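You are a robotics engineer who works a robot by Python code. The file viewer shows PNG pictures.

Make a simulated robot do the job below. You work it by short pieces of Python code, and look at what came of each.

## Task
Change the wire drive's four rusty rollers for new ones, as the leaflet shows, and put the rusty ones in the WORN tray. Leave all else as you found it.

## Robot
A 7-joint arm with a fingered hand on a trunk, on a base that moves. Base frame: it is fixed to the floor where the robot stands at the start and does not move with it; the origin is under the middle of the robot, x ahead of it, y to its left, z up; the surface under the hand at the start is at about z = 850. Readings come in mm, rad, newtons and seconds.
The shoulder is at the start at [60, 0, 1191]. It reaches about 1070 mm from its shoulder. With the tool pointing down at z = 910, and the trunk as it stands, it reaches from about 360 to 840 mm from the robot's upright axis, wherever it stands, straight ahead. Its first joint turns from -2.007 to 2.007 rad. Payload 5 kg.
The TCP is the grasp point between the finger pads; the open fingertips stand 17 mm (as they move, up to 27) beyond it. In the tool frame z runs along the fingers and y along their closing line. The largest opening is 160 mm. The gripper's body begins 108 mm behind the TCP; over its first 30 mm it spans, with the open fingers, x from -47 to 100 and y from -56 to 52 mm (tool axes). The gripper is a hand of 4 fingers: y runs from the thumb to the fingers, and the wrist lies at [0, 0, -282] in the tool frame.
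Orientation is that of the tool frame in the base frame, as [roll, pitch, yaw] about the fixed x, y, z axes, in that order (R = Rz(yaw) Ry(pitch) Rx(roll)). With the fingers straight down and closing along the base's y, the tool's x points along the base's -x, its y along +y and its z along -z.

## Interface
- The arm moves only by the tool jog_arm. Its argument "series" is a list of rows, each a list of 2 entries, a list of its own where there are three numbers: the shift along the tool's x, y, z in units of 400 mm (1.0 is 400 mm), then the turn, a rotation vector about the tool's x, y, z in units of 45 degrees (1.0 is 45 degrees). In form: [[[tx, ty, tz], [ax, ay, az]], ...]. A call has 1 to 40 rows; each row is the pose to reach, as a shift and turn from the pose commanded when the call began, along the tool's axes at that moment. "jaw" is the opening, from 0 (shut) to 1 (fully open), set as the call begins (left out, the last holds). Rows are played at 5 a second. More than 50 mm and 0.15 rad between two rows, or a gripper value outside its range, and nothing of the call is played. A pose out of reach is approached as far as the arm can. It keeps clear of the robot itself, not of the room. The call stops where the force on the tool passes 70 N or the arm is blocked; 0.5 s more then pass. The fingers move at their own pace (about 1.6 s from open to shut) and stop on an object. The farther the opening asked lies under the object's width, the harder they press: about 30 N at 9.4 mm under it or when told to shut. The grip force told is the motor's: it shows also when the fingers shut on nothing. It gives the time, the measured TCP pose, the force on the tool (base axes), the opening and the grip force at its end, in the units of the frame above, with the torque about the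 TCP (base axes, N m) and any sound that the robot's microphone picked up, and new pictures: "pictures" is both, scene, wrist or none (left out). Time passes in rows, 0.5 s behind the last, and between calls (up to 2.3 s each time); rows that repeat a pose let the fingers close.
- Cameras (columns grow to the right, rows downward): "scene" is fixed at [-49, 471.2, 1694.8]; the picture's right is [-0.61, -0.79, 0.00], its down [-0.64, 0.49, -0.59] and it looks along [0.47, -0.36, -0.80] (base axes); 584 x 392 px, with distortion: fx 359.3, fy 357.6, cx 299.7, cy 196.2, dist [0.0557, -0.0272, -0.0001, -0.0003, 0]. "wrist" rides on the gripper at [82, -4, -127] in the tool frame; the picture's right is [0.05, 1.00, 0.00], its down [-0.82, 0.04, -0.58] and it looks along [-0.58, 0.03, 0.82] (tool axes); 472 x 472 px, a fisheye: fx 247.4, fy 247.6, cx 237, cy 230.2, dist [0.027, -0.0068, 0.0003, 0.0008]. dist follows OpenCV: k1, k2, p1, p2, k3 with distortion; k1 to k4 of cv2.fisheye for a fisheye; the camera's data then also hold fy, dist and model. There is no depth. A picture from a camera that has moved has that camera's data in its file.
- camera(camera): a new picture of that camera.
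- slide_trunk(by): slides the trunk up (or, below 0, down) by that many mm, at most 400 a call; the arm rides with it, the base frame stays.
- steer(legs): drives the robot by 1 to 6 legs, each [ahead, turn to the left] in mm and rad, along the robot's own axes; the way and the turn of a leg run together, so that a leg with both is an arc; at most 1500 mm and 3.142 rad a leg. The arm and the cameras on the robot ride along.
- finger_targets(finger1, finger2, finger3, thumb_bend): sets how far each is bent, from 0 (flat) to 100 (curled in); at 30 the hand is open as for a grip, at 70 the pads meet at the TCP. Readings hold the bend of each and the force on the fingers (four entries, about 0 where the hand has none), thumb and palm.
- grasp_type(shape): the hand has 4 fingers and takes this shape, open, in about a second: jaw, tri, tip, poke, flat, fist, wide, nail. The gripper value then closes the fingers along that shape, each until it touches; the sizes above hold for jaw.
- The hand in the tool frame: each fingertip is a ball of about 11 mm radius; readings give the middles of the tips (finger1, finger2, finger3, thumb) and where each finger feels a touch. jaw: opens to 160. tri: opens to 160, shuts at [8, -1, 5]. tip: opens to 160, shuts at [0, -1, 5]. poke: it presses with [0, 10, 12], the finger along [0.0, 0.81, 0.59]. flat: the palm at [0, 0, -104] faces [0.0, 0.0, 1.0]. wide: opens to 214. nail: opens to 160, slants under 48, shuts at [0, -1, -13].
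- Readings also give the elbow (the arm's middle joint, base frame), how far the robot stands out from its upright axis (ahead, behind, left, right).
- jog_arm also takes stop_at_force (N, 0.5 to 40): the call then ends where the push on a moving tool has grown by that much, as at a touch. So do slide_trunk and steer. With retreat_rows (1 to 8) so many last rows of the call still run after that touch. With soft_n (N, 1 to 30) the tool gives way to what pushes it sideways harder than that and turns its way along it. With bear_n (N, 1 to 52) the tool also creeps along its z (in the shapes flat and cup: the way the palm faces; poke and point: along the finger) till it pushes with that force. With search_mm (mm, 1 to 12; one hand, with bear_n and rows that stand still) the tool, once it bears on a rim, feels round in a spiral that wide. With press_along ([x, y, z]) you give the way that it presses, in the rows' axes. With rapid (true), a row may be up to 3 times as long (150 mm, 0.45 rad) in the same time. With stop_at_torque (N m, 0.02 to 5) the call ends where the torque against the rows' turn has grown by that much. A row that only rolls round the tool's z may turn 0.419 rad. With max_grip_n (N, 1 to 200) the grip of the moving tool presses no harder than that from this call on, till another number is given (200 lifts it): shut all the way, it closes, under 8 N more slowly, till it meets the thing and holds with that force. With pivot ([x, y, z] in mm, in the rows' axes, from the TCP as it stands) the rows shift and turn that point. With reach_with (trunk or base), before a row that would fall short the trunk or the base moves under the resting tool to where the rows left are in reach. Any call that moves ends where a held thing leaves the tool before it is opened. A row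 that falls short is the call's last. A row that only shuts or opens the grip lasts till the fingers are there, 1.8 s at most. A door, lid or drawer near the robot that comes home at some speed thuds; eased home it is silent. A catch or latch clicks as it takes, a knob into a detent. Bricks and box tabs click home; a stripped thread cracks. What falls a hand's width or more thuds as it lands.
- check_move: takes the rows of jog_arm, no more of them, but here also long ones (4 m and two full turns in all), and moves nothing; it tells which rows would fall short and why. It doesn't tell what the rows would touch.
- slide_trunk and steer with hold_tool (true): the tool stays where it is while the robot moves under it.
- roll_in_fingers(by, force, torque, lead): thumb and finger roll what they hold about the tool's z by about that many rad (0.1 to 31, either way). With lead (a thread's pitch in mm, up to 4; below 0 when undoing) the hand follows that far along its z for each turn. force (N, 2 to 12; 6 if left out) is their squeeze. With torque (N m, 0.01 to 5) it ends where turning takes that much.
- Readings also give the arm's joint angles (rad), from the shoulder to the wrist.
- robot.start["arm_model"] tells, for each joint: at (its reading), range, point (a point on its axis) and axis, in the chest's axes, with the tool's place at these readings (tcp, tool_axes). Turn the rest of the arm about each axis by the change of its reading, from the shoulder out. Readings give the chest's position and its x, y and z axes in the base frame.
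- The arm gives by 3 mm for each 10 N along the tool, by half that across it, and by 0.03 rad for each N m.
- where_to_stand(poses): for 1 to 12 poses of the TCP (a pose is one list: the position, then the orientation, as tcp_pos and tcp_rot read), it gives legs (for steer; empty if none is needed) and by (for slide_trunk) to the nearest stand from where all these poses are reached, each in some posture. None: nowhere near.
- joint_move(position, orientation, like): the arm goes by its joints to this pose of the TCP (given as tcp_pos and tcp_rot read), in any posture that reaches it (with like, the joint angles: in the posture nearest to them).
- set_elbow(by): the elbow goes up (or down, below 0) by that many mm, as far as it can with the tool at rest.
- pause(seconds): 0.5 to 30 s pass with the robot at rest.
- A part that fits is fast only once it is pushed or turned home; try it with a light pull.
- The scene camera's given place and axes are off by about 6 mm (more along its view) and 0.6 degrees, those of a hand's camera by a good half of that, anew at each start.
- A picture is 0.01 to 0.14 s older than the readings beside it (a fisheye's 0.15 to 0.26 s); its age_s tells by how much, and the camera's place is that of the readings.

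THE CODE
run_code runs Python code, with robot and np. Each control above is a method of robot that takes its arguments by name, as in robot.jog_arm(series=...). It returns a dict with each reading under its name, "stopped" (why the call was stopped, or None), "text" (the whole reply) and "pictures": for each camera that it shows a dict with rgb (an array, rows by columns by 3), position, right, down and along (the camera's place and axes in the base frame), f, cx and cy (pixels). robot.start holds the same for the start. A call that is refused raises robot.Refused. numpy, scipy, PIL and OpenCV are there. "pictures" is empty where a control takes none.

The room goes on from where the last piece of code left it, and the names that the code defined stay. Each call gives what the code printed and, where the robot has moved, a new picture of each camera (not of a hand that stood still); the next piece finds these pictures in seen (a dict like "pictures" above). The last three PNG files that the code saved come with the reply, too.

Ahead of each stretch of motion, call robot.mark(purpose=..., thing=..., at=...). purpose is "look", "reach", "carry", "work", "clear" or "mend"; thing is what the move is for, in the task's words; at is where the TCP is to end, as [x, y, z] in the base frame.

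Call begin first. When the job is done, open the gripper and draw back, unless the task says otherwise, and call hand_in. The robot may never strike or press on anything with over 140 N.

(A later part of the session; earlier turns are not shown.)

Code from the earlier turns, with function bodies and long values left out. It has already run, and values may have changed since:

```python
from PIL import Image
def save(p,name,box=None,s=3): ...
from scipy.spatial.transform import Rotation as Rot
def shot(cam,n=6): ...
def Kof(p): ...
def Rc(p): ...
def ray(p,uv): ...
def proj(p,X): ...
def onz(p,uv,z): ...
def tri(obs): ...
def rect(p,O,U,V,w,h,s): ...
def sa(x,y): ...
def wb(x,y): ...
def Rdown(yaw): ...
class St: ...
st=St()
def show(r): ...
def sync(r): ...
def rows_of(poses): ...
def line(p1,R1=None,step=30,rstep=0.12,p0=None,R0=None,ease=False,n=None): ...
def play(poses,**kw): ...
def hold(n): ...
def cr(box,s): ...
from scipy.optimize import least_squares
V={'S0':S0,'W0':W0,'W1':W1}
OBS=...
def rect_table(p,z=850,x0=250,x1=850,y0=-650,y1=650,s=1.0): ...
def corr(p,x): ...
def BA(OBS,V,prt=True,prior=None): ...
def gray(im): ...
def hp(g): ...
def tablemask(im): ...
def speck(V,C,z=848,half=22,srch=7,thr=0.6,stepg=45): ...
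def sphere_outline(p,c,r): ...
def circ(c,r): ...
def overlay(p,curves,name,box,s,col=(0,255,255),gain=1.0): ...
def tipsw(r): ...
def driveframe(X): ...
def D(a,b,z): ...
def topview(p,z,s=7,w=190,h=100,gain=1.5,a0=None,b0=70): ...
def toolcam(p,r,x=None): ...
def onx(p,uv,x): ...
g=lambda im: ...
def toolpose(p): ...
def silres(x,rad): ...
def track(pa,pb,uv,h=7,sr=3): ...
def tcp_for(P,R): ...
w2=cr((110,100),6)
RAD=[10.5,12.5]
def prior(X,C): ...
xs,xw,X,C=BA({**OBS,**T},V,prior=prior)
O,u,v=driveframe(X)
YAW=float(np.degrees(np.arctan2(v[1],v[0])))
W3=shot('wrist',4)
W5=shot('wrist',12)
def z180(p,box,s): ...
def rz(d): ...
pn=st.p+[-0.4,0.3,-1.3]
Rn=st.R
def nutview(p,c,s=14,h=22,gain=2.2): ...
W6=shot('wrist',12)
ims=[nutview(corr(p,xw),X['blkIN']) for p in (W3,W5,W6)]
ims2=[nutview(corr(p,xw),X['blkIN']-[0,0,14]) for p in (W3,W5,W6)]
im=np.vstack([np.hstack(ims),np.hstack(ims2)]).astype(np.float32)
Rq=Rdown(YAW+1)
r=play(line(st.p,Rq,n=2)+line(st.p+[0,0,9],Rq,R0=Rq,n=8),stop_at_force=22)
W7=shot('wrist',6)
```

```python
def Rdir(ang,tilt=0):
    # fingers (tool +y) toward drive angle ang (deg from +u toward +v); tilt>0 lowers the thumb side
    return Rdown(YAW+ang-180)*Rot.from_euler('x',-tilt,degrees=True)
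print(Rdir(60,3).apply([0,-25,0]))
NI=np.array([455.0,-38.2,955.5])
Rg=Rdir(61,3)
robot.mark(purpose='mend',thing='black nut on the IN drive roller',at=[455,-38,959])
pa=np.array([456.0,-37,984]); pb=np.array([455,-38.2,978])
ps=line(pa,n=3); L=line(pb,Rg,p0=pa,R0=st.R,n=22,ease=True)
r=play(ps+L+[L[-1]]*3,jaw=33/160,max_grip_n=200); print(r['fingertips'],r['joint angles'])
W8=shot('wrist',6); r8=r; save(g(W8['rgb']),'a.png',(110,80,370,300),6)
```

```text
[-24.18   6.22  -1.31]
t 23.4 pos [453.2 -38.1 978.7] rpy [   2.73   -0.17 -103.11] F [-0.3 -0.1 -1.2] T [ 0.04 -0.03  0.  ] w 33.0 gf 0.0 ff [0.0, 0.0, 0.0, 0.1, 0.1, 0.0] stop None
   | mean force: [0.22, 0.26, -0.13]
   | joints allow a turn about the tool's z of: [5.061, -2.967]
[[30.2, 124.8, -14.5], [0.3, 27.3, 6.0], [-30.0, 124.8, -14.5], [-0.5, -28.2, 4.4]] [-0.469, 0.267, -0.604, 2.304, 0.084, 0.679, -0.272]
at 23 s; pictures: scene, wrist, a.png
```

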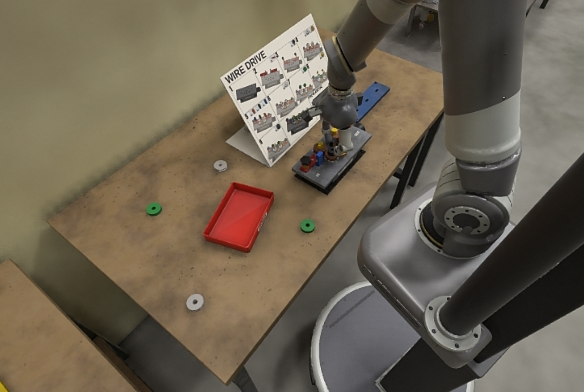

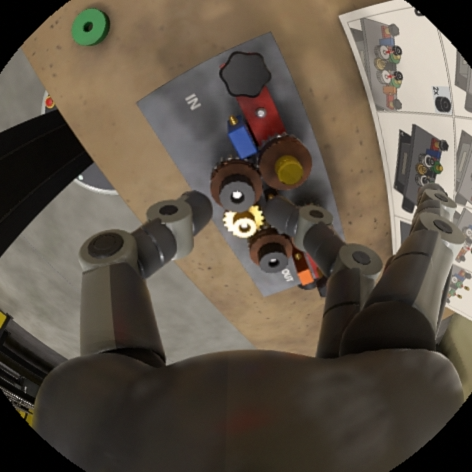

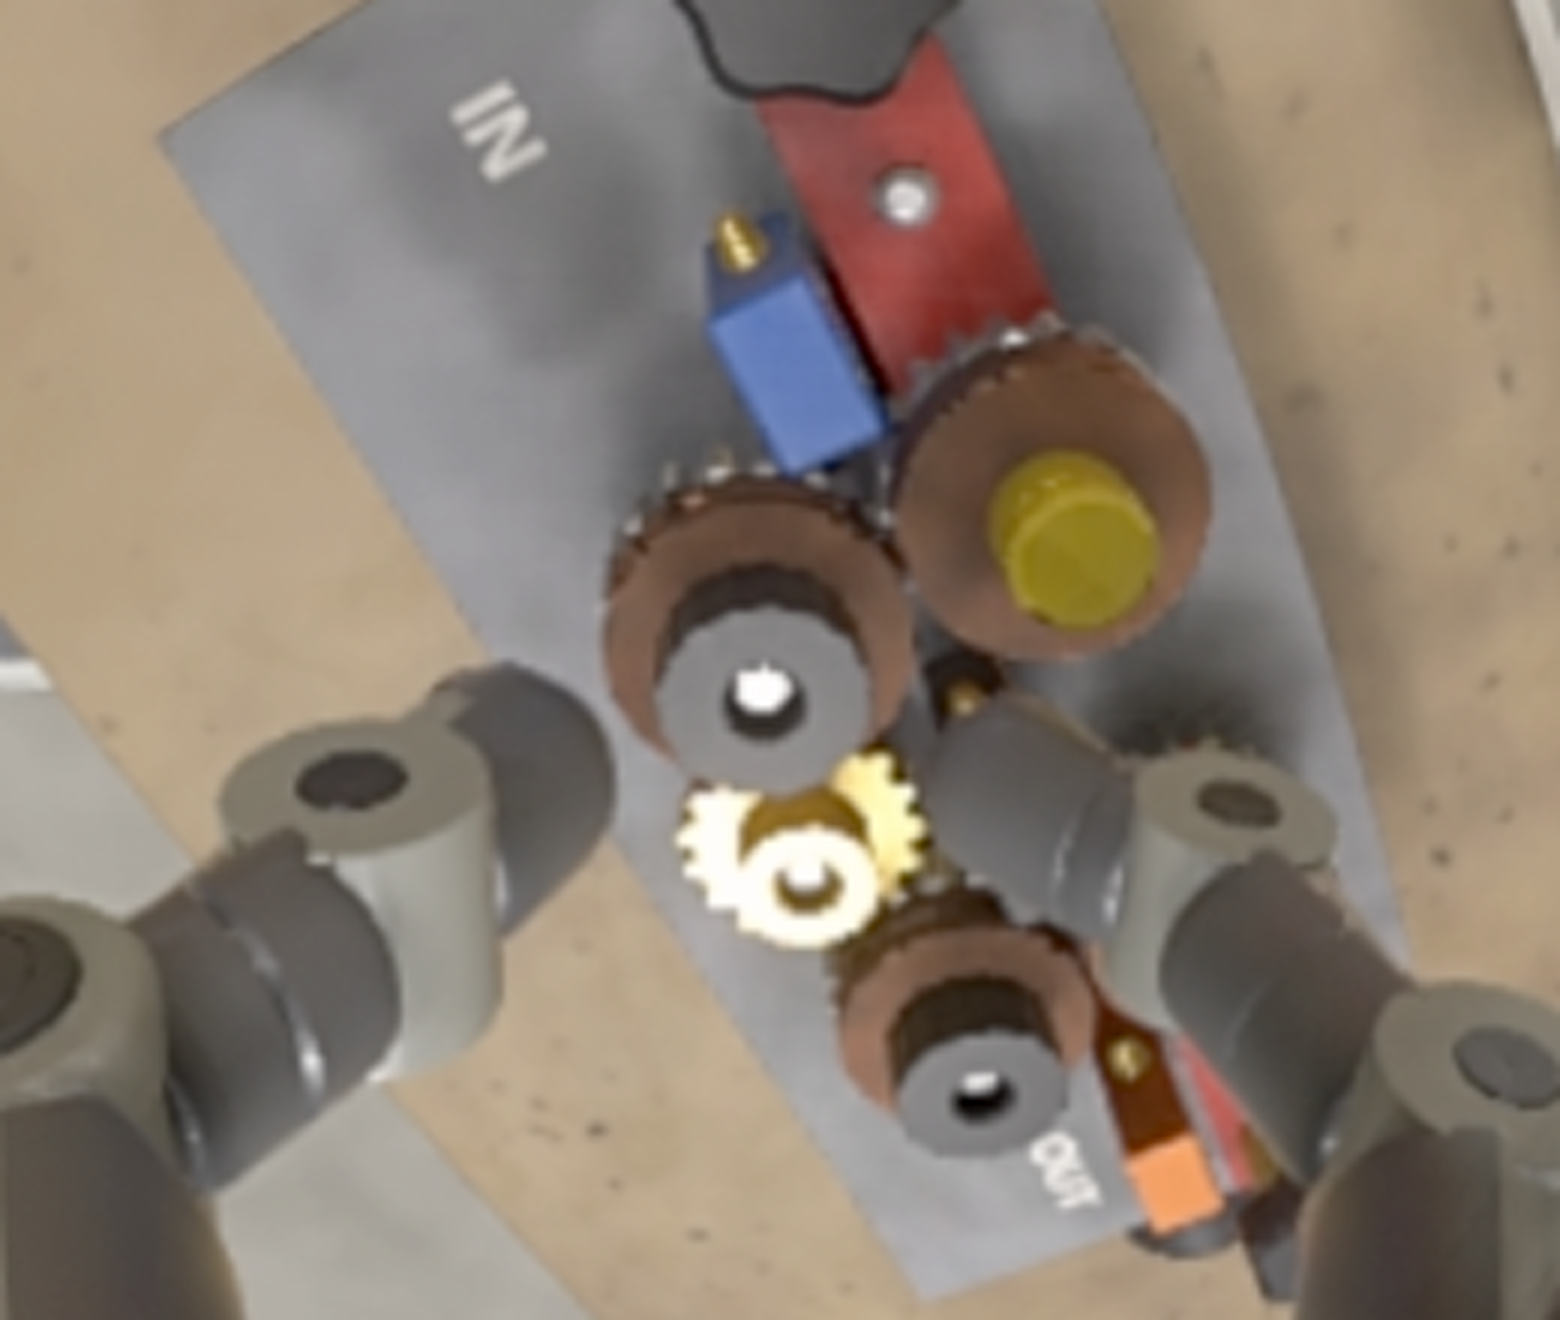

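```python
w8=cr((110,80),6); V['W8']=W8; V['W3']=W3
for n,uv in {'blkOUT':(984,1095),'blkIN':(765,700),'brass':(808,885),'yelIN':(1081,563),'pIN':(158,142),'IN':(497,132),'OUT':(1064,1172),'pON':(923,1299),'bl1':(710,319),'or1':(1157,1234),'or2':(1125,1158)}.items(): OBS[n]['W8']=w8(*uv)
for n,uv in {'blkOUT':(141,655),'blkIN':(768,657),'brass':(457,513),'yelIN':(764,941),'IN':(1282,498)}.items(): OBS[n]['W3']=w2(*uv)
OBS.pop('ce1',None)
for n in ('pIN','pON','or2','bl1'): OBS[n].pop('S0',None)
T=speck(V,{k:corr(V[k],xs if k[0]=='S' else xw) for k in V},z=849,thr=0.7);print(len(T))
TP={k:toolpose(V[k]) for k in V if k[0]=='W'}
def BA(OBS,V,prt=True,prior=None):
    names=list(OBS); C0={k:corr(V[k],xs if k[0]=='S' else xw) for k in V}
    X0=np.array([tri([(C0[v],np.array(uv)) for v,uv in OBS[n].items()])[0] for n in names])
    vs=[v for v in V if v[0]=='W']
    def cams(x):
        return {v:(corr(V[v],x[:6]) if v[0]=='S' else corr(V[v],x[6:12]+x[12+6*vs.index(v):18+6*vs.index(v)])) for v in V}
    nb=12+6*len(vs)
    IDX={v:[i for i,n in enumerate(names) if v in OBS[n]] for v in V}; UV={v:np.array([OBS[names[i]][v] for i in IDX[v]]) for v in V}
    def f(x):
        C=cams(x); X=x[nb:].reshape(-1,3); r=[]
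        for v in V:
            if IDX[v]: r.append(((proj(C[v],X[IDX[v]])-UV[v])/0.35).ravel())
        r+= [x[:3]/[5,5,10],x[3:6]/0.009,x[6:9]/[3,3,6],x[9:12]/0.006,(x[12:nb].reshape(-1,6)/np.array([.5,.5,.4,.0015,.0015,.0015])).ravel()]
        if prior: r.append(prior(dict(zip(names,X)),C))
        return np.concatenate(r)
    s=least_squares(f,np.r_[xs,xw,np.zeros(nb-12),X0.ravel()],loss='soft_l1',f_scale=1.5,x_scale=np.r_[np.tile([1,1,1,.003,.003,.003],nb//6),np.ones(X0.size)],max_nfev=40)
    C=cams(s.x); X=dict(zip(names,s.x[nb:].reshape(-1,3)))
    if prt:
        print('scene',s.x[:3],np.degrees(s.x[3:6]),'wrist',s.x[6:9],np.degrees(s.x[9:12]))
        for i,v_ in enumerate(vs): print(v_,s.x[12+6*i:15+6*i],np.degrees(s.x[15+6*i:18+6*i]))
        for n in names:
            if n[0]!='_': print(n,X[n],'maxres %.1f'%max(np.abs(proj(C[v],X[n])-OBS[n][v]).max() for v in OBS[n]))
    return s.x[:6],s.x[6:12],X,C
xs,xw,X,C=BA({**OBS,**T},V,prior=prior); print(np.mean([X[n][2] for n in T]))
print(*silres(xw,RAD),sep='\n'); print(toolpose(W8)[0],st.p)
```

```text
29
scene [ 1.19  0.99 -4.72] [-0.04  0.29  0.01] wrist [ 0.13  1.74 -4.34] [-0.32 -0.59  0.18]
W0 [-0.05  0.03  0.15] [-0.1  -0.   -0.03]
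W1 [-0.4  -0.25 -0.11] [ 0.02 -0.05 -0.02]
W2 [ 0.09  0.2  -0.9 ] [ 0.11 -0.03  0.03]
W8 [ 0.89  0.23 -0.03] [-0.    0.06  0.05]
W3 [-0.28 -0.16  0.74] [-0.04  0.   -0.01]
blkOUT [ 473.97 -108.67  953.68] maxres 0.5
blkIN [454.77 -39.11 953.67] maxres 0.4
brass [454.42 -76.48 939.62] maxres 0.2
yelIN [493.83 -28.45 954.3 ] maxres 0.4
yelOUT [513.07 -97.78 954.3 ] maxres 0.1
pON [ 459.02 -208.85  910.64] maxres 0.4
pIN [390.31  39.32 911.65] maxres 0.5
or1 [ 499.46 -146.37  954.6 ] maxres 0.4
or2 [ 494.46 -127.54  953.98] maxres 0.5
bl1 [457.53   7.05 953.67] maxres 0.4
IN [434.55  27.93 911.93] maxres 0.3
OUT [ 490.65 -175.38  911.89] maxres 0.3
knobOUT [ 532.74 -166.72  948.1 ] maxres 0.0
hole [ 609.47 -292.53  863.23] maxres 0.1
hole2 [ 576.85 -263.18  864.19] maxres 0.0
849.4177345731497
[-0.53 -0.52 -0.23 -0.06 -0.78 -0.75]
[-0.11  0.47  0.92  0.88  0.44 -0.88]
[ 0.09  0.28  0.42  0.45  0.24 -0.13]
[-0.33 -0.02 -0.07 -0.19 -0.41]
[-0.56 -0.58 -0.63 -0.58  0.75]
[0.28 0.34 0.34 0.26 0.44 0.48]
[453.25 -39.24 977.84] [455.  -38.2 978. ]
at 23 s; pictures: none, as the robot has not moved
```

```python
O,u,v=driveframe(X); YAW=float(np.degrees(np.arctan2(v[1],v[0]))); print(O,YAW)
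PC=np.array([0,-0.3,5.0])
def resync(r,p=None):
    a=np.array(r['tcp_pos'],float); 
    if p is not None: a=(a+toolpose(p)[0])/2
    print('cmd-meas',st.p-a); st.p=a
resync(r8,W8)
Rg=Rdir(62,3); NI=np.array([454.8,-39.1,954.2])
robot.mark(purpose='reach',thing='black nut on the IN drive roller',at=[455,-39,957])
p1=tcp_for([*NI[:2],966],Rg); p2=tcp_for([*NI[:2],952.2],Rg)
r=play(line(p1,Rg,step=4)+line(p2,Rg,p0=p1,R0=Rg,step=1.3)+[(p2,Rg)]*2,stop_at_force=3); print(r['fingertips'])
W9=shot('wrist',4); save(g(W9['rgb']),'a.png',(160,120,340,280),8)
```

```text
[464.37 -73.89   0.  ] 15.471385975509097
cmd-meas [ 1.77  0.47 -0.27]
t 26.9 pos [457.2 -40.  959.3] rpy [   2.73   -0.23 -102.71] F [-0.1  0.   1.9] T [ 0.04 -0.01  0.01] w 33.2 gf 0.0 ff [0.0, 1.6, 0.1, 0.0, 0.1, 0.0] stop stopped in row 15: the force on the tool changed by as much as was asked; the commanded pose now lies on the row's line, as far along as the tool got
   | mean force: [-0.12, 0.01, 4.45]
   | touch: [-, [4.2, 25.6, 17.9], -, -]
   | joints allow a turn about the tool's z of: [4.887, -3.665]
   | stopped in row 15: the force on the tool changed by as much as was asked; the commanded pose now lies on the row's line, as far along as the tool got
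[[30.2, 124.8, -14.5], [0.3, 27.3, 6.0], [-30.0, 124.8, -14.5], [-0.5, -28.2, 4.4]]
at 27 s; pictures: scene, wrist, a.png
```

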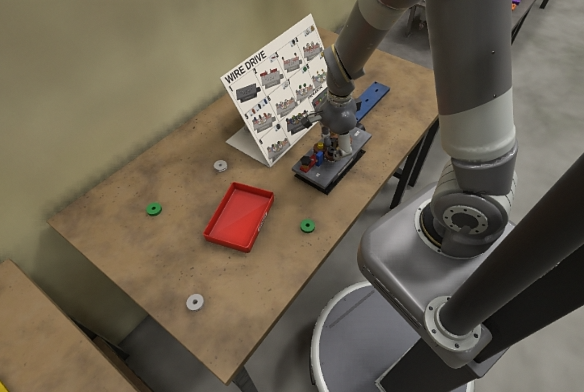

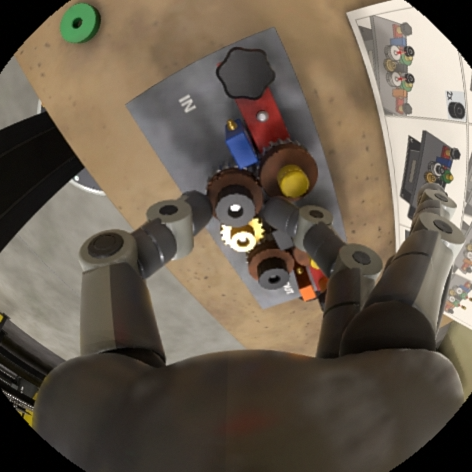

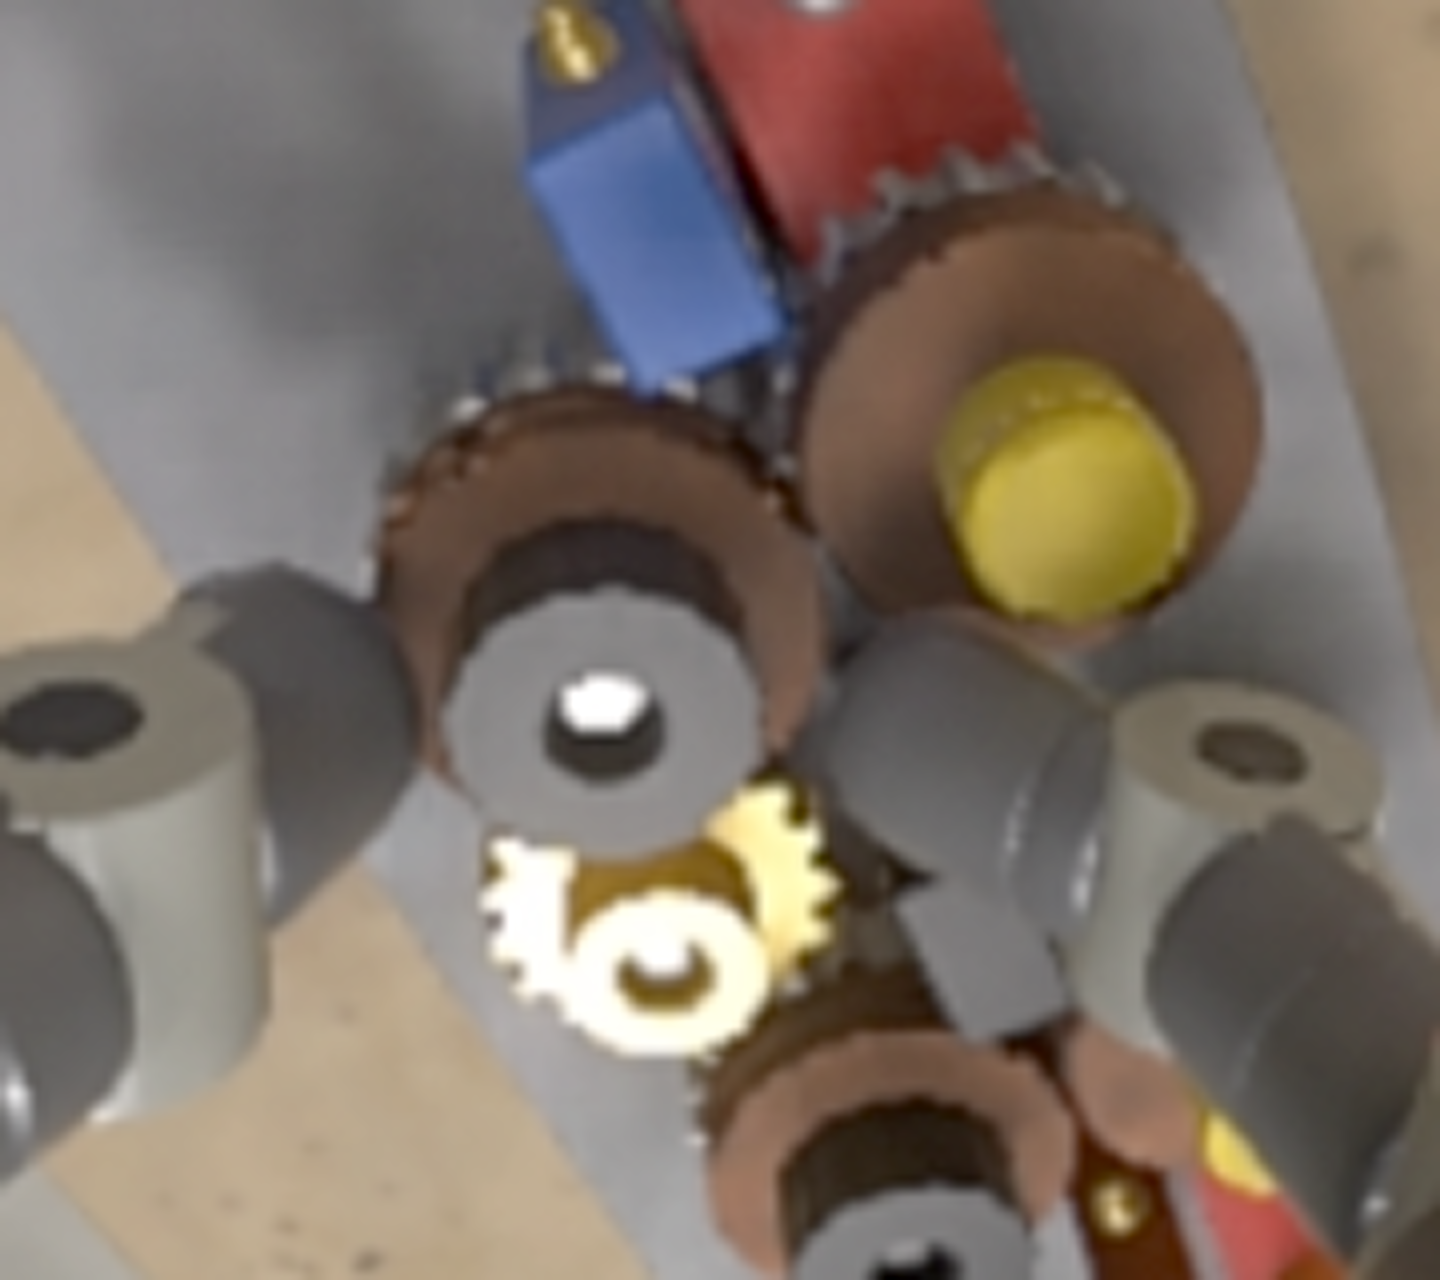

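```python
def intool(p,uv,z):
    P=onz(corr(p,xw),np.array(uv),z); tp,R=toolpose(p); return P,R.inv().apply(P-tp)
P,t=intool(W9,cr((160,120),8)(605,725),953.8); print(P,t,toolpose(W9)[0])
robot.mark(purpose='work',thing='black nut on the IN drive roller',at=[455.5,-39.5,959.5])
d=st.R.apply([t[0],t[1]+0.3,0]); d[2]=0.8
r=play(line(st.p+d,n=1)+[(st.p+d,st.R)])
r=robot.roll_in_fingers(by=-0.6,force=10); show(r); print(r['fingertips'],r['bend'],r.keys())
W10=shot('wrist',4); save(g(W10['rgb']),'a.png',(160,120,340,280),8)
```

```text
[455.02 -37.31 953.8 ] [ 0.85 -1.88  4.91] [456.44 -38.48 958.8 ]
t 27.3 pos [456.9 -38.7 958.6] rpy [   2.73   -0.23 -102.71] F [ 0.7 -0.6  1.2] T [ 0.02 -0.03 -0.01] w 33.4 gf 0.0 ff [0.0, 0.9, 0.1, 0.1, 0.0, 0.1] stop None
   | touch: [-, [5.1, 26.1, 18.6], -, -]
   | joints allow a turn about the tool's z of: [4.887, -3.665]
t 42.5 pos [457.  -46.2 963.5] rpy [  1.47  -2.75 -43.52] F [-3.5 -1.3  1.8] T [0.04 0.02 0.02] w 33.3 gf 0.1 ff [0.0, 3.8, 0.0, 0.1, 0.1, 0.0] stop None
   | mean force: [-0.93, -0.89, 1.16]
   | touch: [-, [-6.9, 35.1, 11.8], -, -]
   | fingers rolled: -0.593
   | strokes: 2
[[30.7, 123.2, -12.3], [-0.1, 28.4, 5.6], [-30.7, 124.5, -13.5], [-0.3, -28.3, 3.6]] [2.0, 62.0, 2.0, 62.0] dict_keys(['stopped', 'text', 'time_s', 'tcp_pos', 'tcp_rot', 'contact_force', 'mean force', 'ft_torque', 'width', 'gripper_force', 'shape', 'bend', 'finger forces', 'fingertips', 'touch', 'joint angles', 'elbow', 'trunk travel left (down, up)', 'robot x, y, heading', 'stands out', 'chest position', 'chest axes', 'fingers rolled', 'strokes', 'pictures'])
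at 43 s; pictures: scene, wrist, a.png
```

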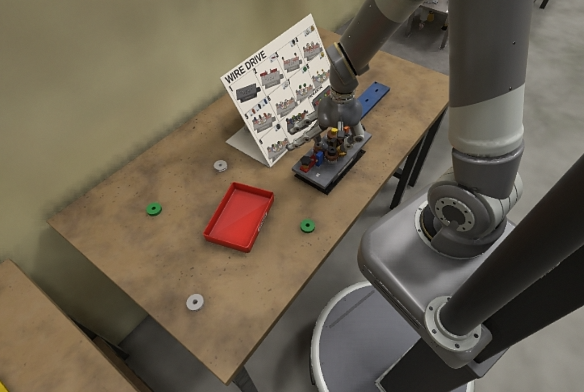

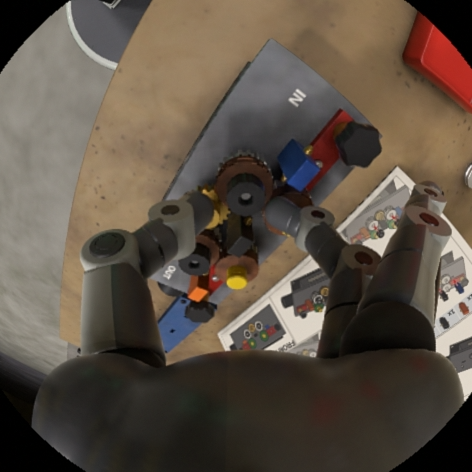

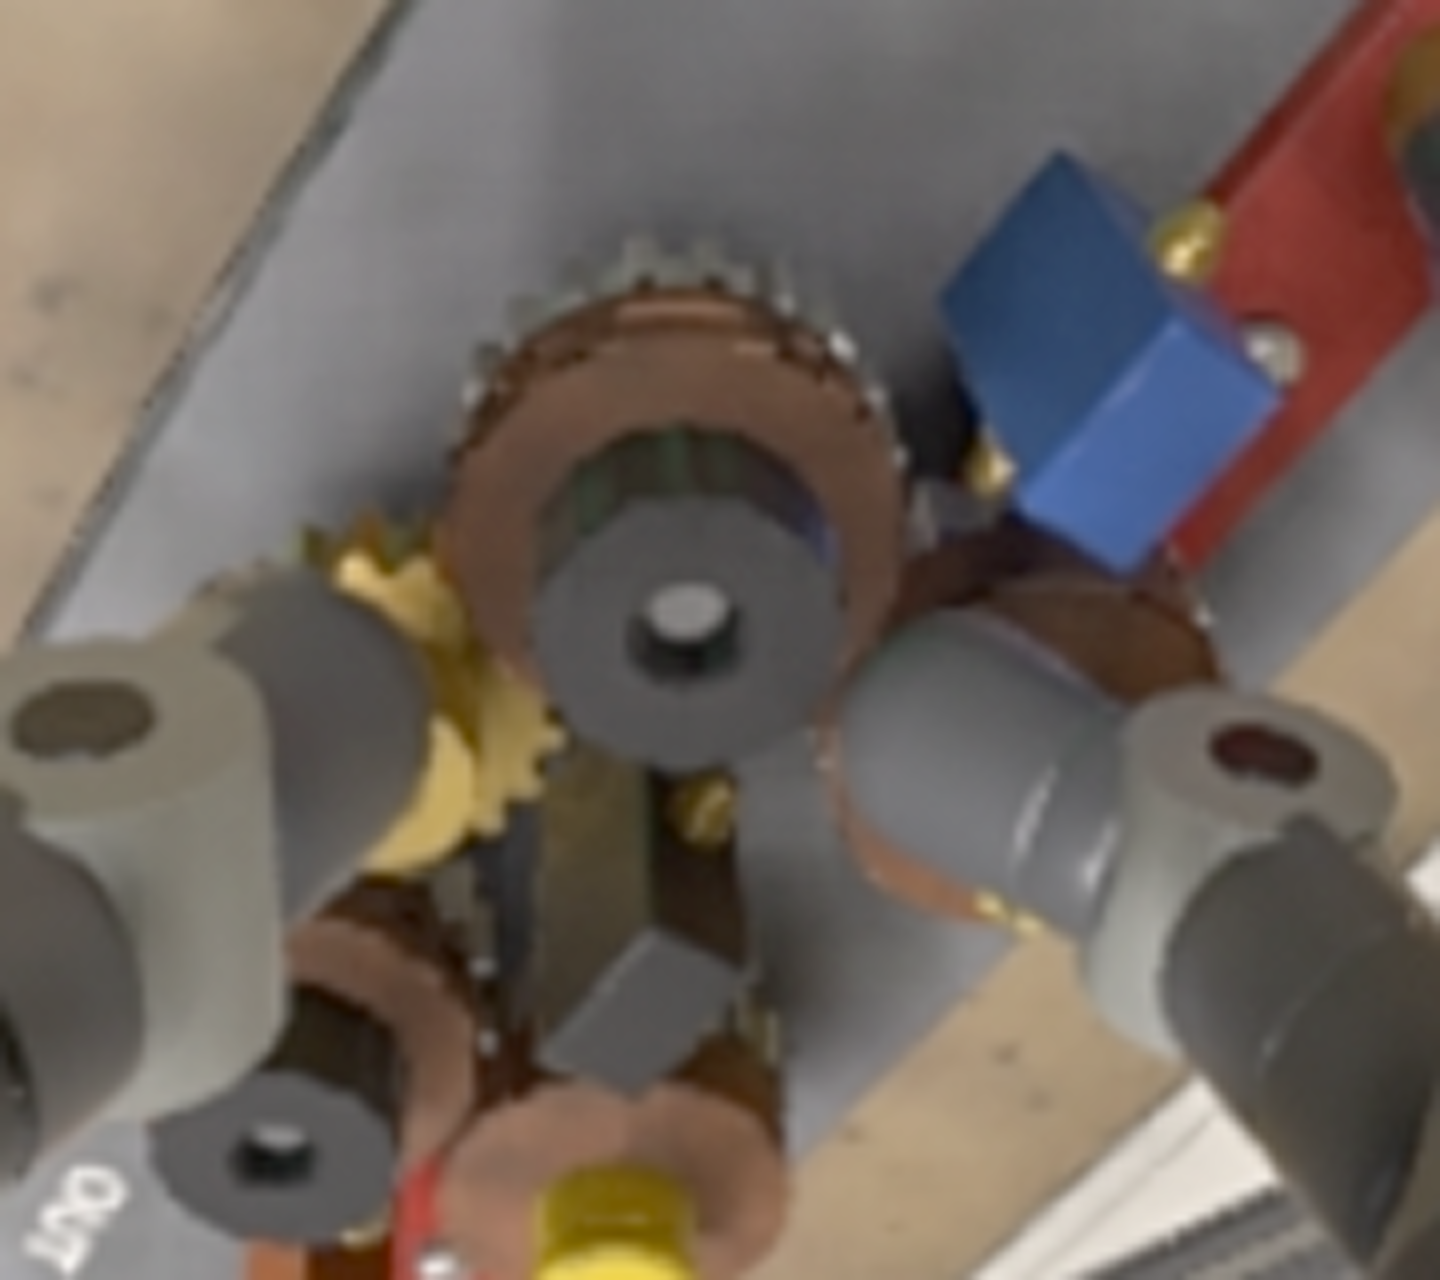

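```python
print(r['text']); sync(r)
W10=shot('wrist',8); S10=shot('scene',6)
def model_curves():
    cs=[]
    for a in(-36,36):
        cs+=[circ(D(a,0,953.8),13),circ(D(a,0,940),20),circ(D(a,40.5,940),20),circ(D(a,40.5,954.2),9)]
    for a in(-70,0,70): cs.append(np.array([D(a+i,20.3+j,954) for i,j in[(-10,-6),(10,-6),(10,6),(-10,6),(-10,-6)]]))
    cs.append(circ(D(0,-10,939.7),10)); cs.append(np.array([np.linspace(D(-129,60,911.7),D(-129,-41,911.7),20),np.linspace(D(-129,-41,911.7),D(129,-41,911.7),20)]).reshape(-1,3))
    return cs
overlay(corr(W10,xw),model_curves(),'a.png',(150,30,390,320),5,gain=1.5)
overlay(corr(W9,xw),model_curves(),'b.png',(110,20,350,320),5,gain=1.5)
```

```text
time_s: 42.5
tcp_pos: [457.0, -46.2, 963.5]
tcp_rot: [3.116, 0.048, 2.382]
contact_force: [-3.5, -1.3, 1.8]
mean force: [-0.93, -0.89, 1.16]
ft_torque: [0.04, 0.02, 0.02]
width: 33.3
gripper_force: 0.1
shape: tip
bend: [2.0, 62.0, 2.0, 62.0]
finger forces: [0.0, 3.8, 0.0, 0.1, 0.1, 0.0]
fingertips: [[30.7, 123.2, -12.3], [-0.1, 28.4, 5.6], [-30.7, 124.5, -13.5], [-0.3, -28.3, 3.6]]
touch: [-, [-6.9, 35.1, 11.8], -, -]
joint angles: [-0.113, 0.267, -0.241, 2.307, -0.044, 0.606, -1.18]
elbow: [200.6, 3.3, 1553.8]
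trunk travel left (down, up): [-799.0, 191.0]
robot x, y, heading: [-0.8, -3.1, 0.0]
stands out: [581.0, 302.0, 345.0, 345.0]
chest position: [-0.2, -1.1, 1190.4]
chest axes: [[1.0, -0.0001, 0.0004], [0.0001, 1.0, 0.0001], [-0.0004, -0.0001, 1.0]]
fingers rolled: -0.593
strokes: 2
at 43 s; pictures: a.png, b.png
```

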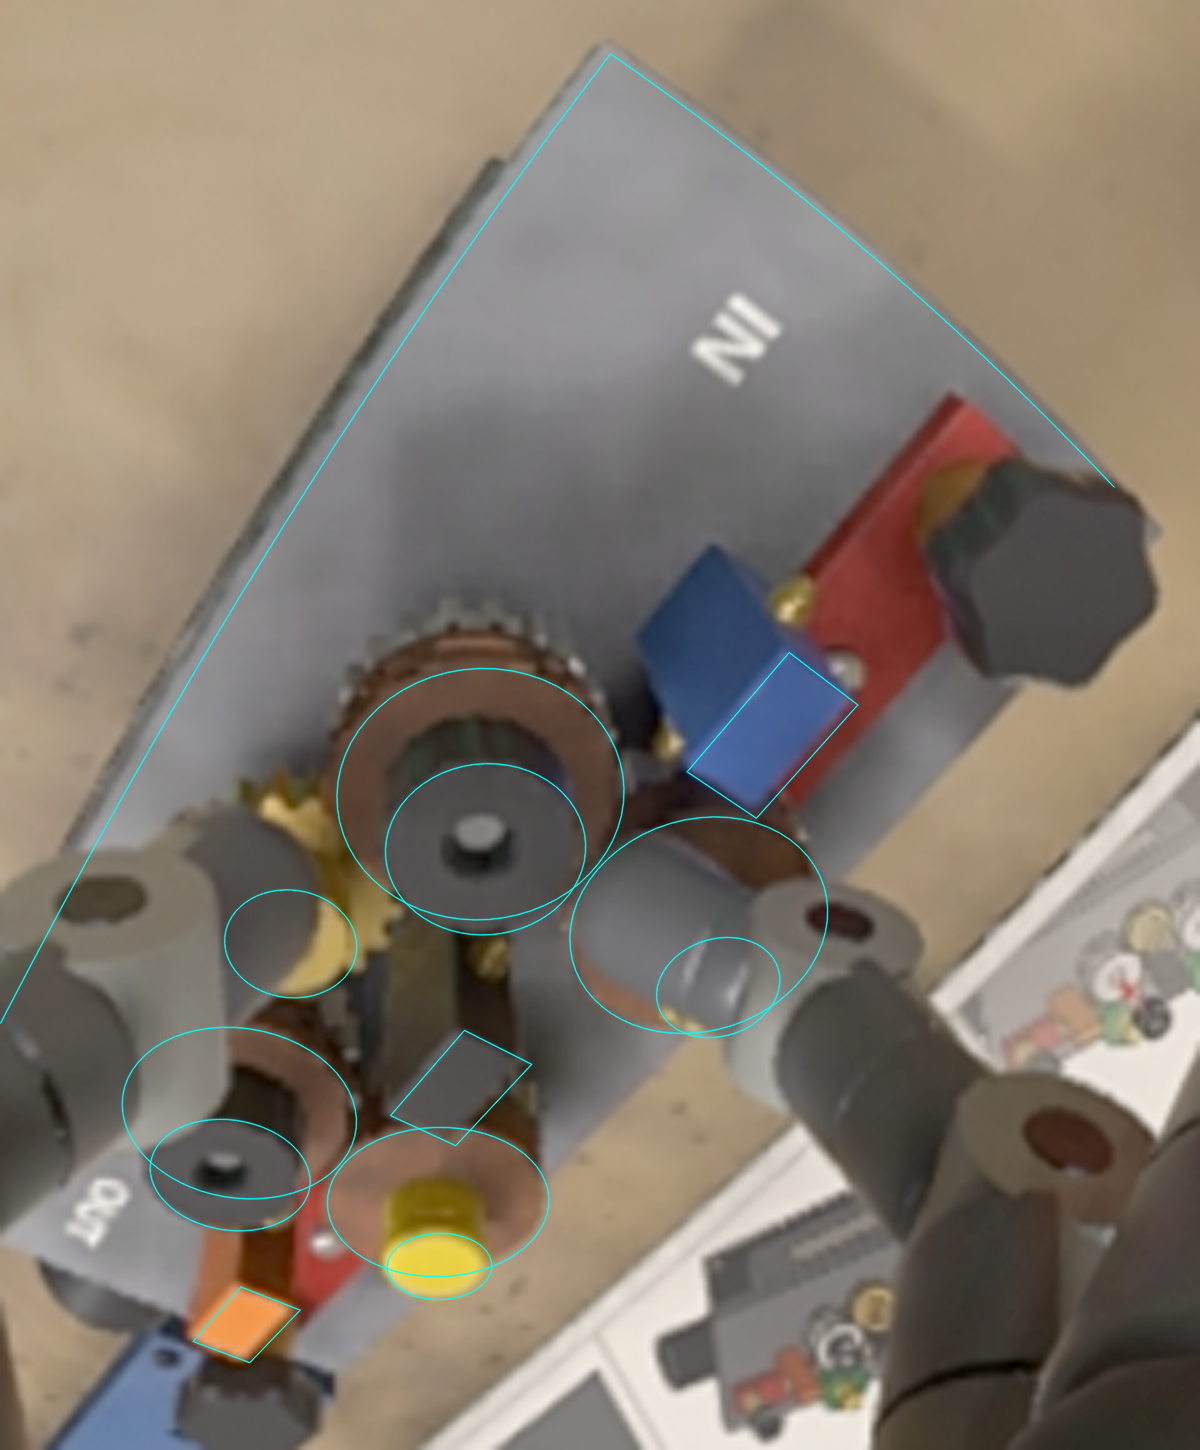

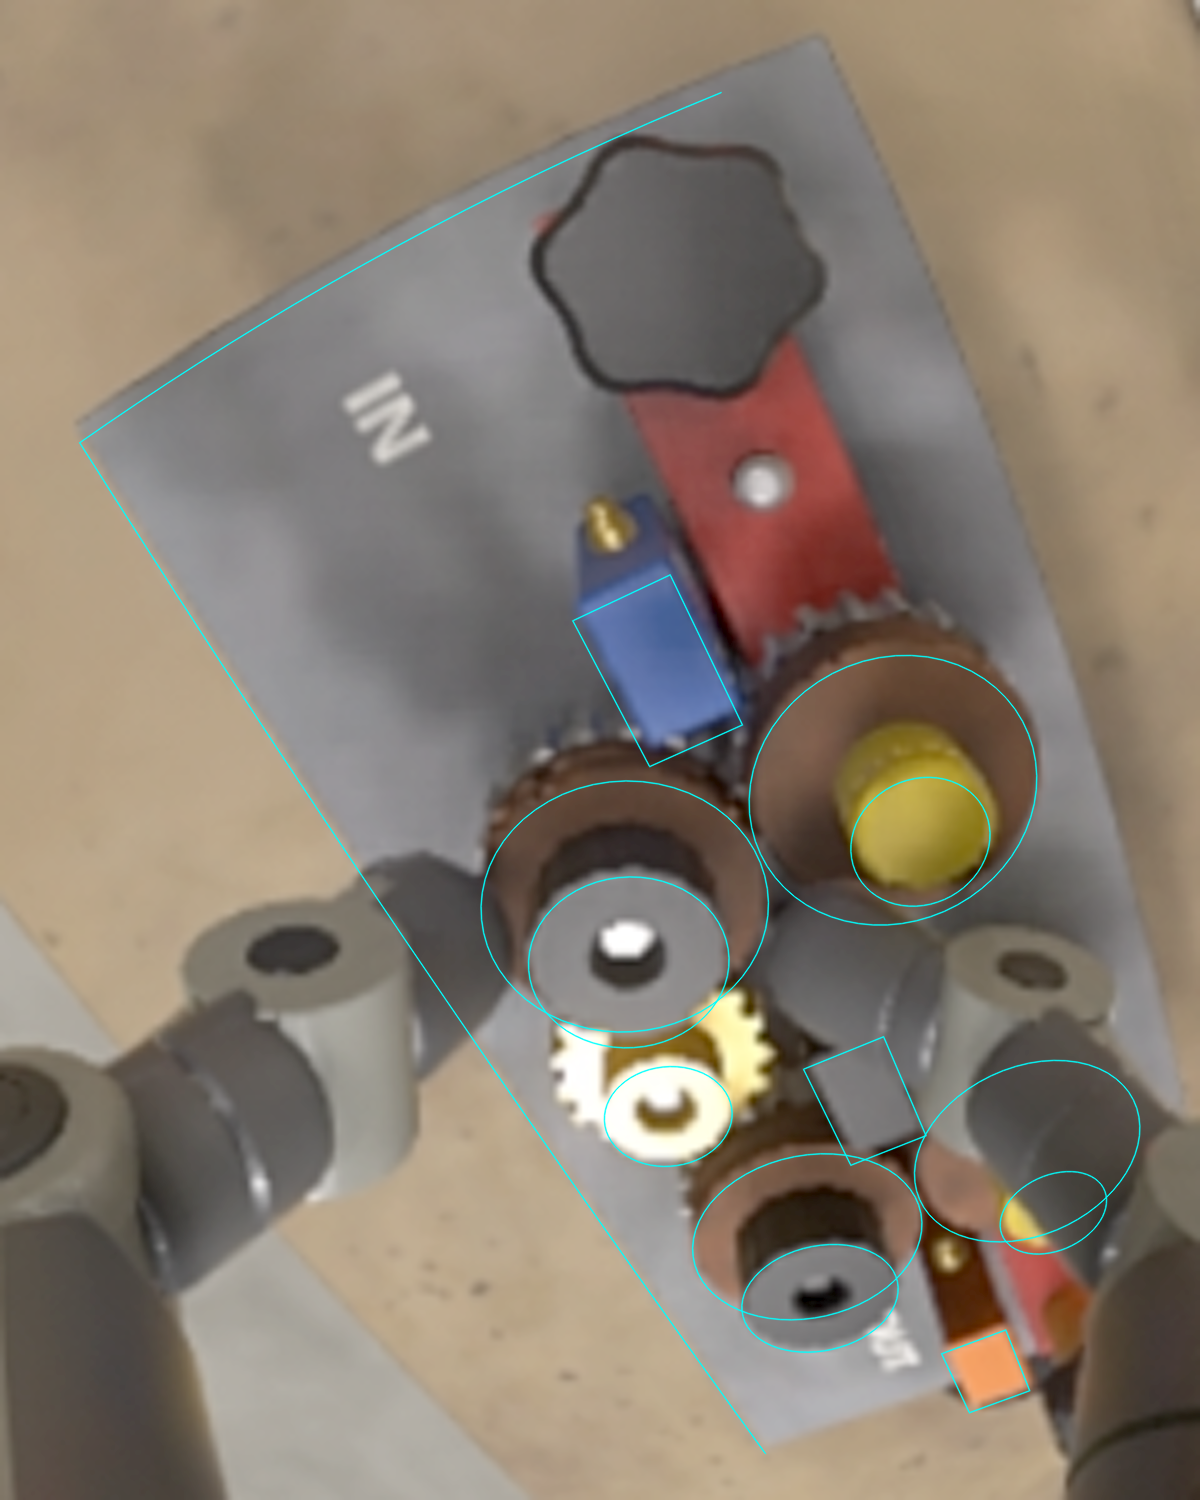

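```python
def tip_tcp(a,b,z,R):  # TCP for the pinch axis over drive point (a,b), TCP height z
    p=tcp_for(D(a,b,0),R); p[2]=z; return p
Ry=Rdir(180,3)
robot.mark(purpose='mend',thing='yellow cap on the IN pressure roller',at=[457,-46,985])
pa=st.p+[-1,-1,20]; r=play(line(pa,n=4)+[(pa,st.R)],stop_at_force=12)
robot.mark(purpose='reach',thing='yellow cap on the IN pressure roller',at=list(map(float,tip_tcp(-36,40.5,959,Ry))))
pb=tip_tcp(-36,40.5,978,Ry); L=line(pb,Ry,n=12,ease=True)
r=play(L+[L[-1]]*3,jaw=25/160); print(r['fingertips'])
W11=shot('wrist',4); overlay(corr(W11,xw),model_curves(),'a.png',(130,90,350,270),6,gain=1.5)
```

```text
t 43.8 pos [456.8 -47.  984.2] rpy [  1.58  -2.69 -43.46] F [0.4 0.4 0.6] T [0.01 0.01 0.02] w 31.4 gf 0.0 ff [0.1, 0.0, 0.0, 0.1, 0.0, 0.0] stop None
   | joints allow a turn about the tool's z of: [6.109, -2.618]
t 46.9 pos [494.8 -28.2 979.6] rpy [ 2.78 -0.23 15.39] F [0.8 0.1 0.9] T [ 0.01  0.02 -0.02] w 24.9 gf 0.0 ff [0.0, 0.0, 0.0, 0.0, 0.0, 0.1] stop None
   | mean force: [0.35, -0.02, -0.03]
   | joints allow a turn about the tool's z of: [6.283, -1.396]
[[29.5, 125.0, -14.2], [0.2, 22.3, 5.6], [-29.9, 124.5, -15.0], [-0.3, -25.4, 3.6]]
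at 47 s; pictures: scene, wrist, a.png
```

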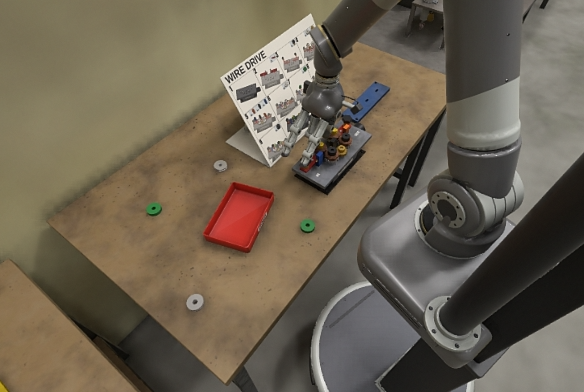

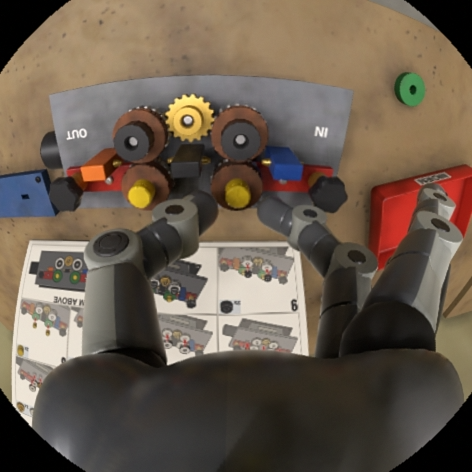

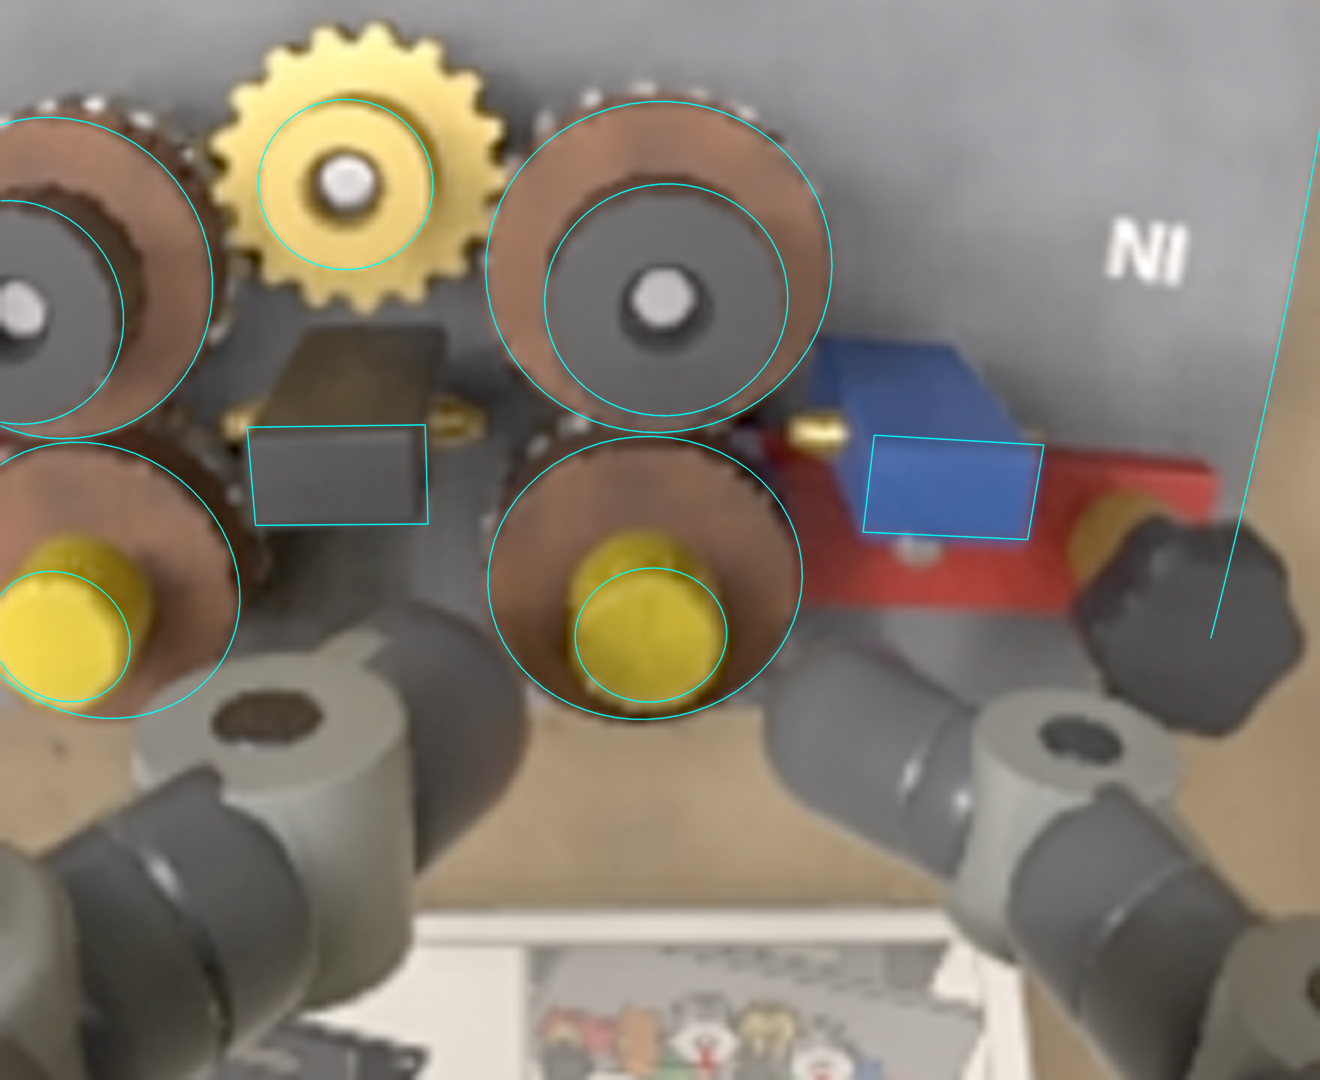

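```python
P,t=intool(W11,cr((130,90),6)(648,642),954.3); print(P,t,toolpose(W11)[0],st.p)
def meas(r,p): return (np.array(r['tcp_pos'])+toolpose(p)[0])/2
off=meas(st.last,W11)-st.p; print(off)
Ry=Rdir(180,0); 
p1=tip_tcp(-36,41,965,Ry)-off*0.7; p2=tip_tcp(-36,41,956.5,Ry)-off*0.7
r=play(line(p1,Ry,step=5)+line(p2,Ry,p0=p1,R0=Ry,step=1.0),stop_at_force=3); print(r['fingertips'])
W12=shot('wrist',3); save(g(W12['rgb']),'a.png',(160,140,320,270),8)
```

```text
[494.57 -28.48 954.3 ] [ 0.29 -0.38 24.86] [495.02 -29.25 979.15] [493.79 -28.35 978.  ]
[ 1.12 -0.37  1.37]
t 50.0 pos [494.8 -25.7 959.1] rpy [ 0.32 -0.4  15.39] F [-0.4  0.1  3.4] T [0.08 0.04 0.  ] w 24.1 gf 0.0 ff [0.0, 2.6, 0.0, 0.0, 0.1, 0.0] stop stopped in row 12: the force on the tool changed by as much as was asked; the commanded pose now lies on the row's line, as far along as the tool got
   | touch: [-, [0.6, 19.9, 16.6], -, -]
   | joints allow a turn about the tool's z of: [6.283, -1.571]
   | stopped in row 12: the force on the tool changed by as much as was asked; the commanded pose now lies on the row's line, as far along as the tool got
[[29.5, 125.0, -14.2], [0.2, 22.3, 5.6], [-29.9, 124.5, -15.0], [-0.3, -25.4, 3.6]]
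at 50 s; pictures: scene, wrist, a.png
```

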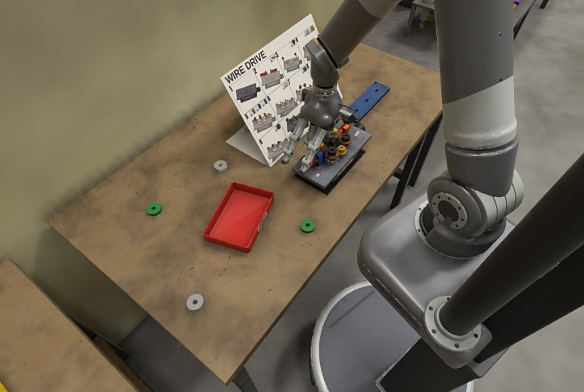

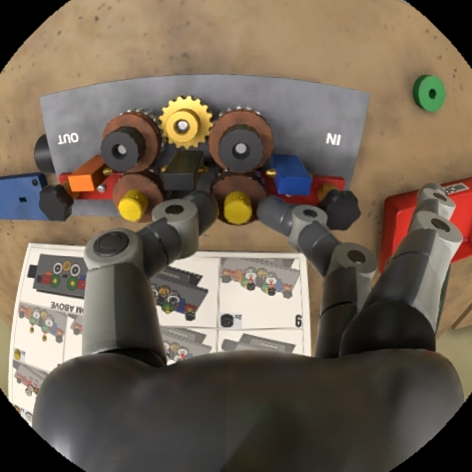

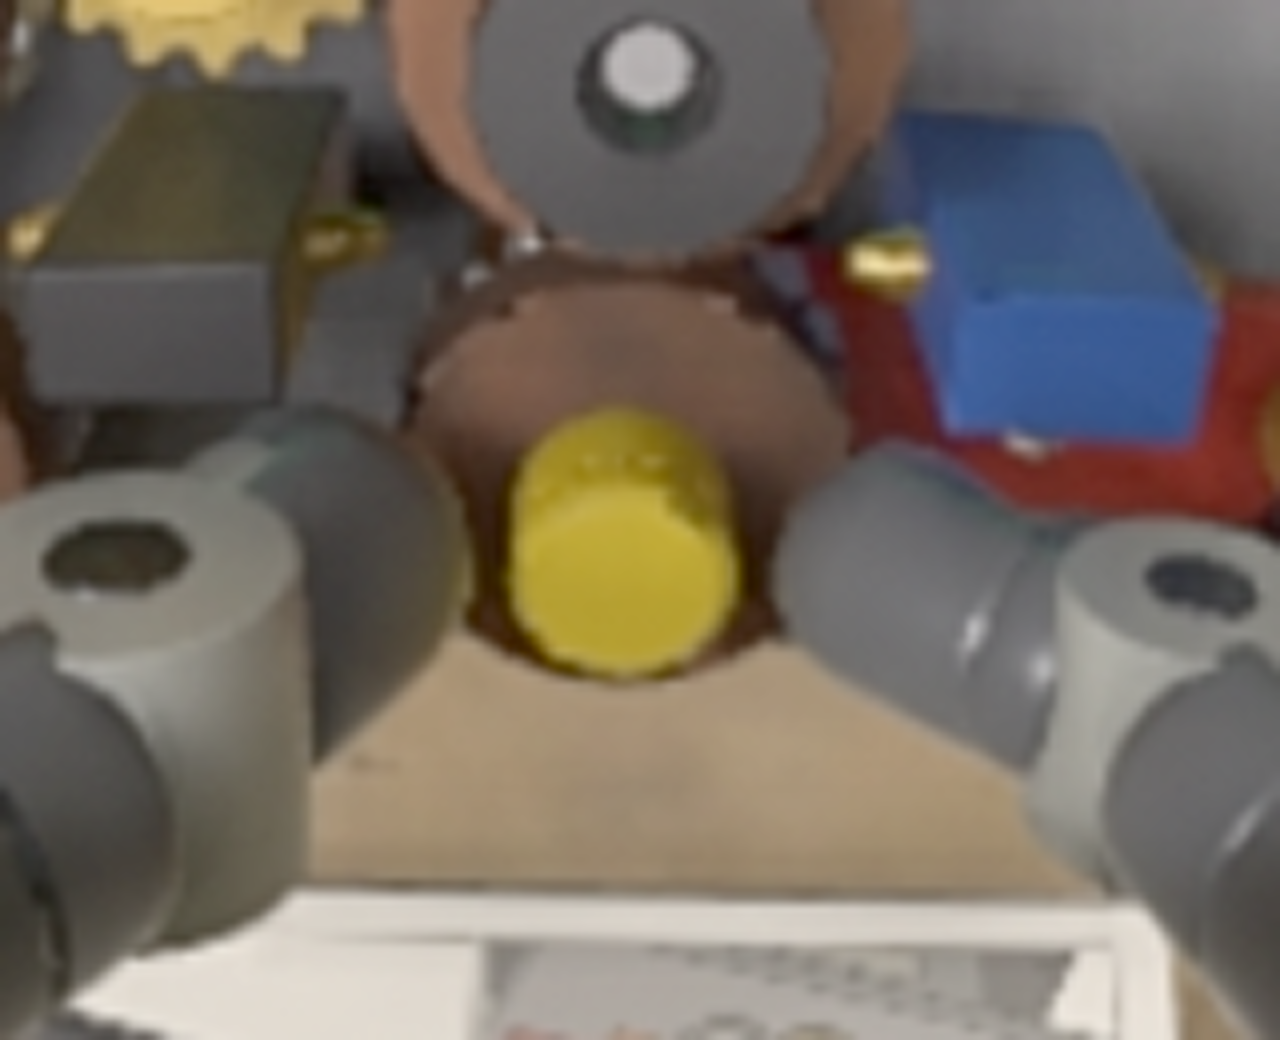

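```python
print(toolpose(W12)[0], intool(W12,cr((160,140),8)(623,575),954.3))
robot.mark(purpose='work',thing='yellow cap on the IN pressure roller',at=[494.8,-26,985])
r=play(hold(6),jaw=6/160,max_grip_n=22); print(r['fingertips'])
W13=shot('wrist',3)
r=play(line(st.p+[0,0,24],step=3),stop_at_force=20); print(r['fingertips'])
W14=shot('wrist',3); save(g(W13['rgb']),'a.png',(160,140,320,270),6); save(g(W14['rgb']),'b.png',(160,120,320,270),7)
```

```text
[494.45 -27.07 956.89] (array([493.23, -27.86, 954.3 ]), array([ 1.4 , -0.44,  2.58]))
t 51.8 pos [493.8 -25.1 958.1] rpy [ 0.32 -0.34 15.45] F [-0.1  1.3  3.9] T [ 0.36  0.13 -0.02] w 15.8 gf 22.1 ff [0.0, 23.3, 0.0, 0.0, 18.5, 0.0] stop None
   | mean force: [-0.24, 1.65, 4.07]
   | touch: [-, [0.8, 18.2, 17.9], -, [0.9, -10.8, 6.2]]
   | joints allow a turn about the tool's z of: [6.283, -1.571]
[[30.2, 100.4, 1.2], [0.0, 19.5, 6.8], [-30.9, 101.1, 1.3], [-0.3, -19.2, 4.4]]
t 53.7 pos [494.  -26.5 980.7] rpy [-0.26 -0.29 15.39] F [-0.1 -0.7 -1.1] T [-0.02  0.01  0.03] w 14.3 gf 21.6 ff [0.0, 18.8, 0.0, 0.0, 19.0, 0.0] stop None
   | touch: [-, [0.2, 10.2, 6.5], -, [-0.3, -7.8, 4.3]]
   | joints allow a turn about the tool's z of: [6.283, -1.571]
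   | heard: pop
[[30.1, 94.9, 4.5], [-0.1, 17.7, 6.0], [-28.9, 95.2, 4.0], [-0.2, -17.6, 2.2]]
at 54 s; pictures: scene, wrist, a.png, b.png
```

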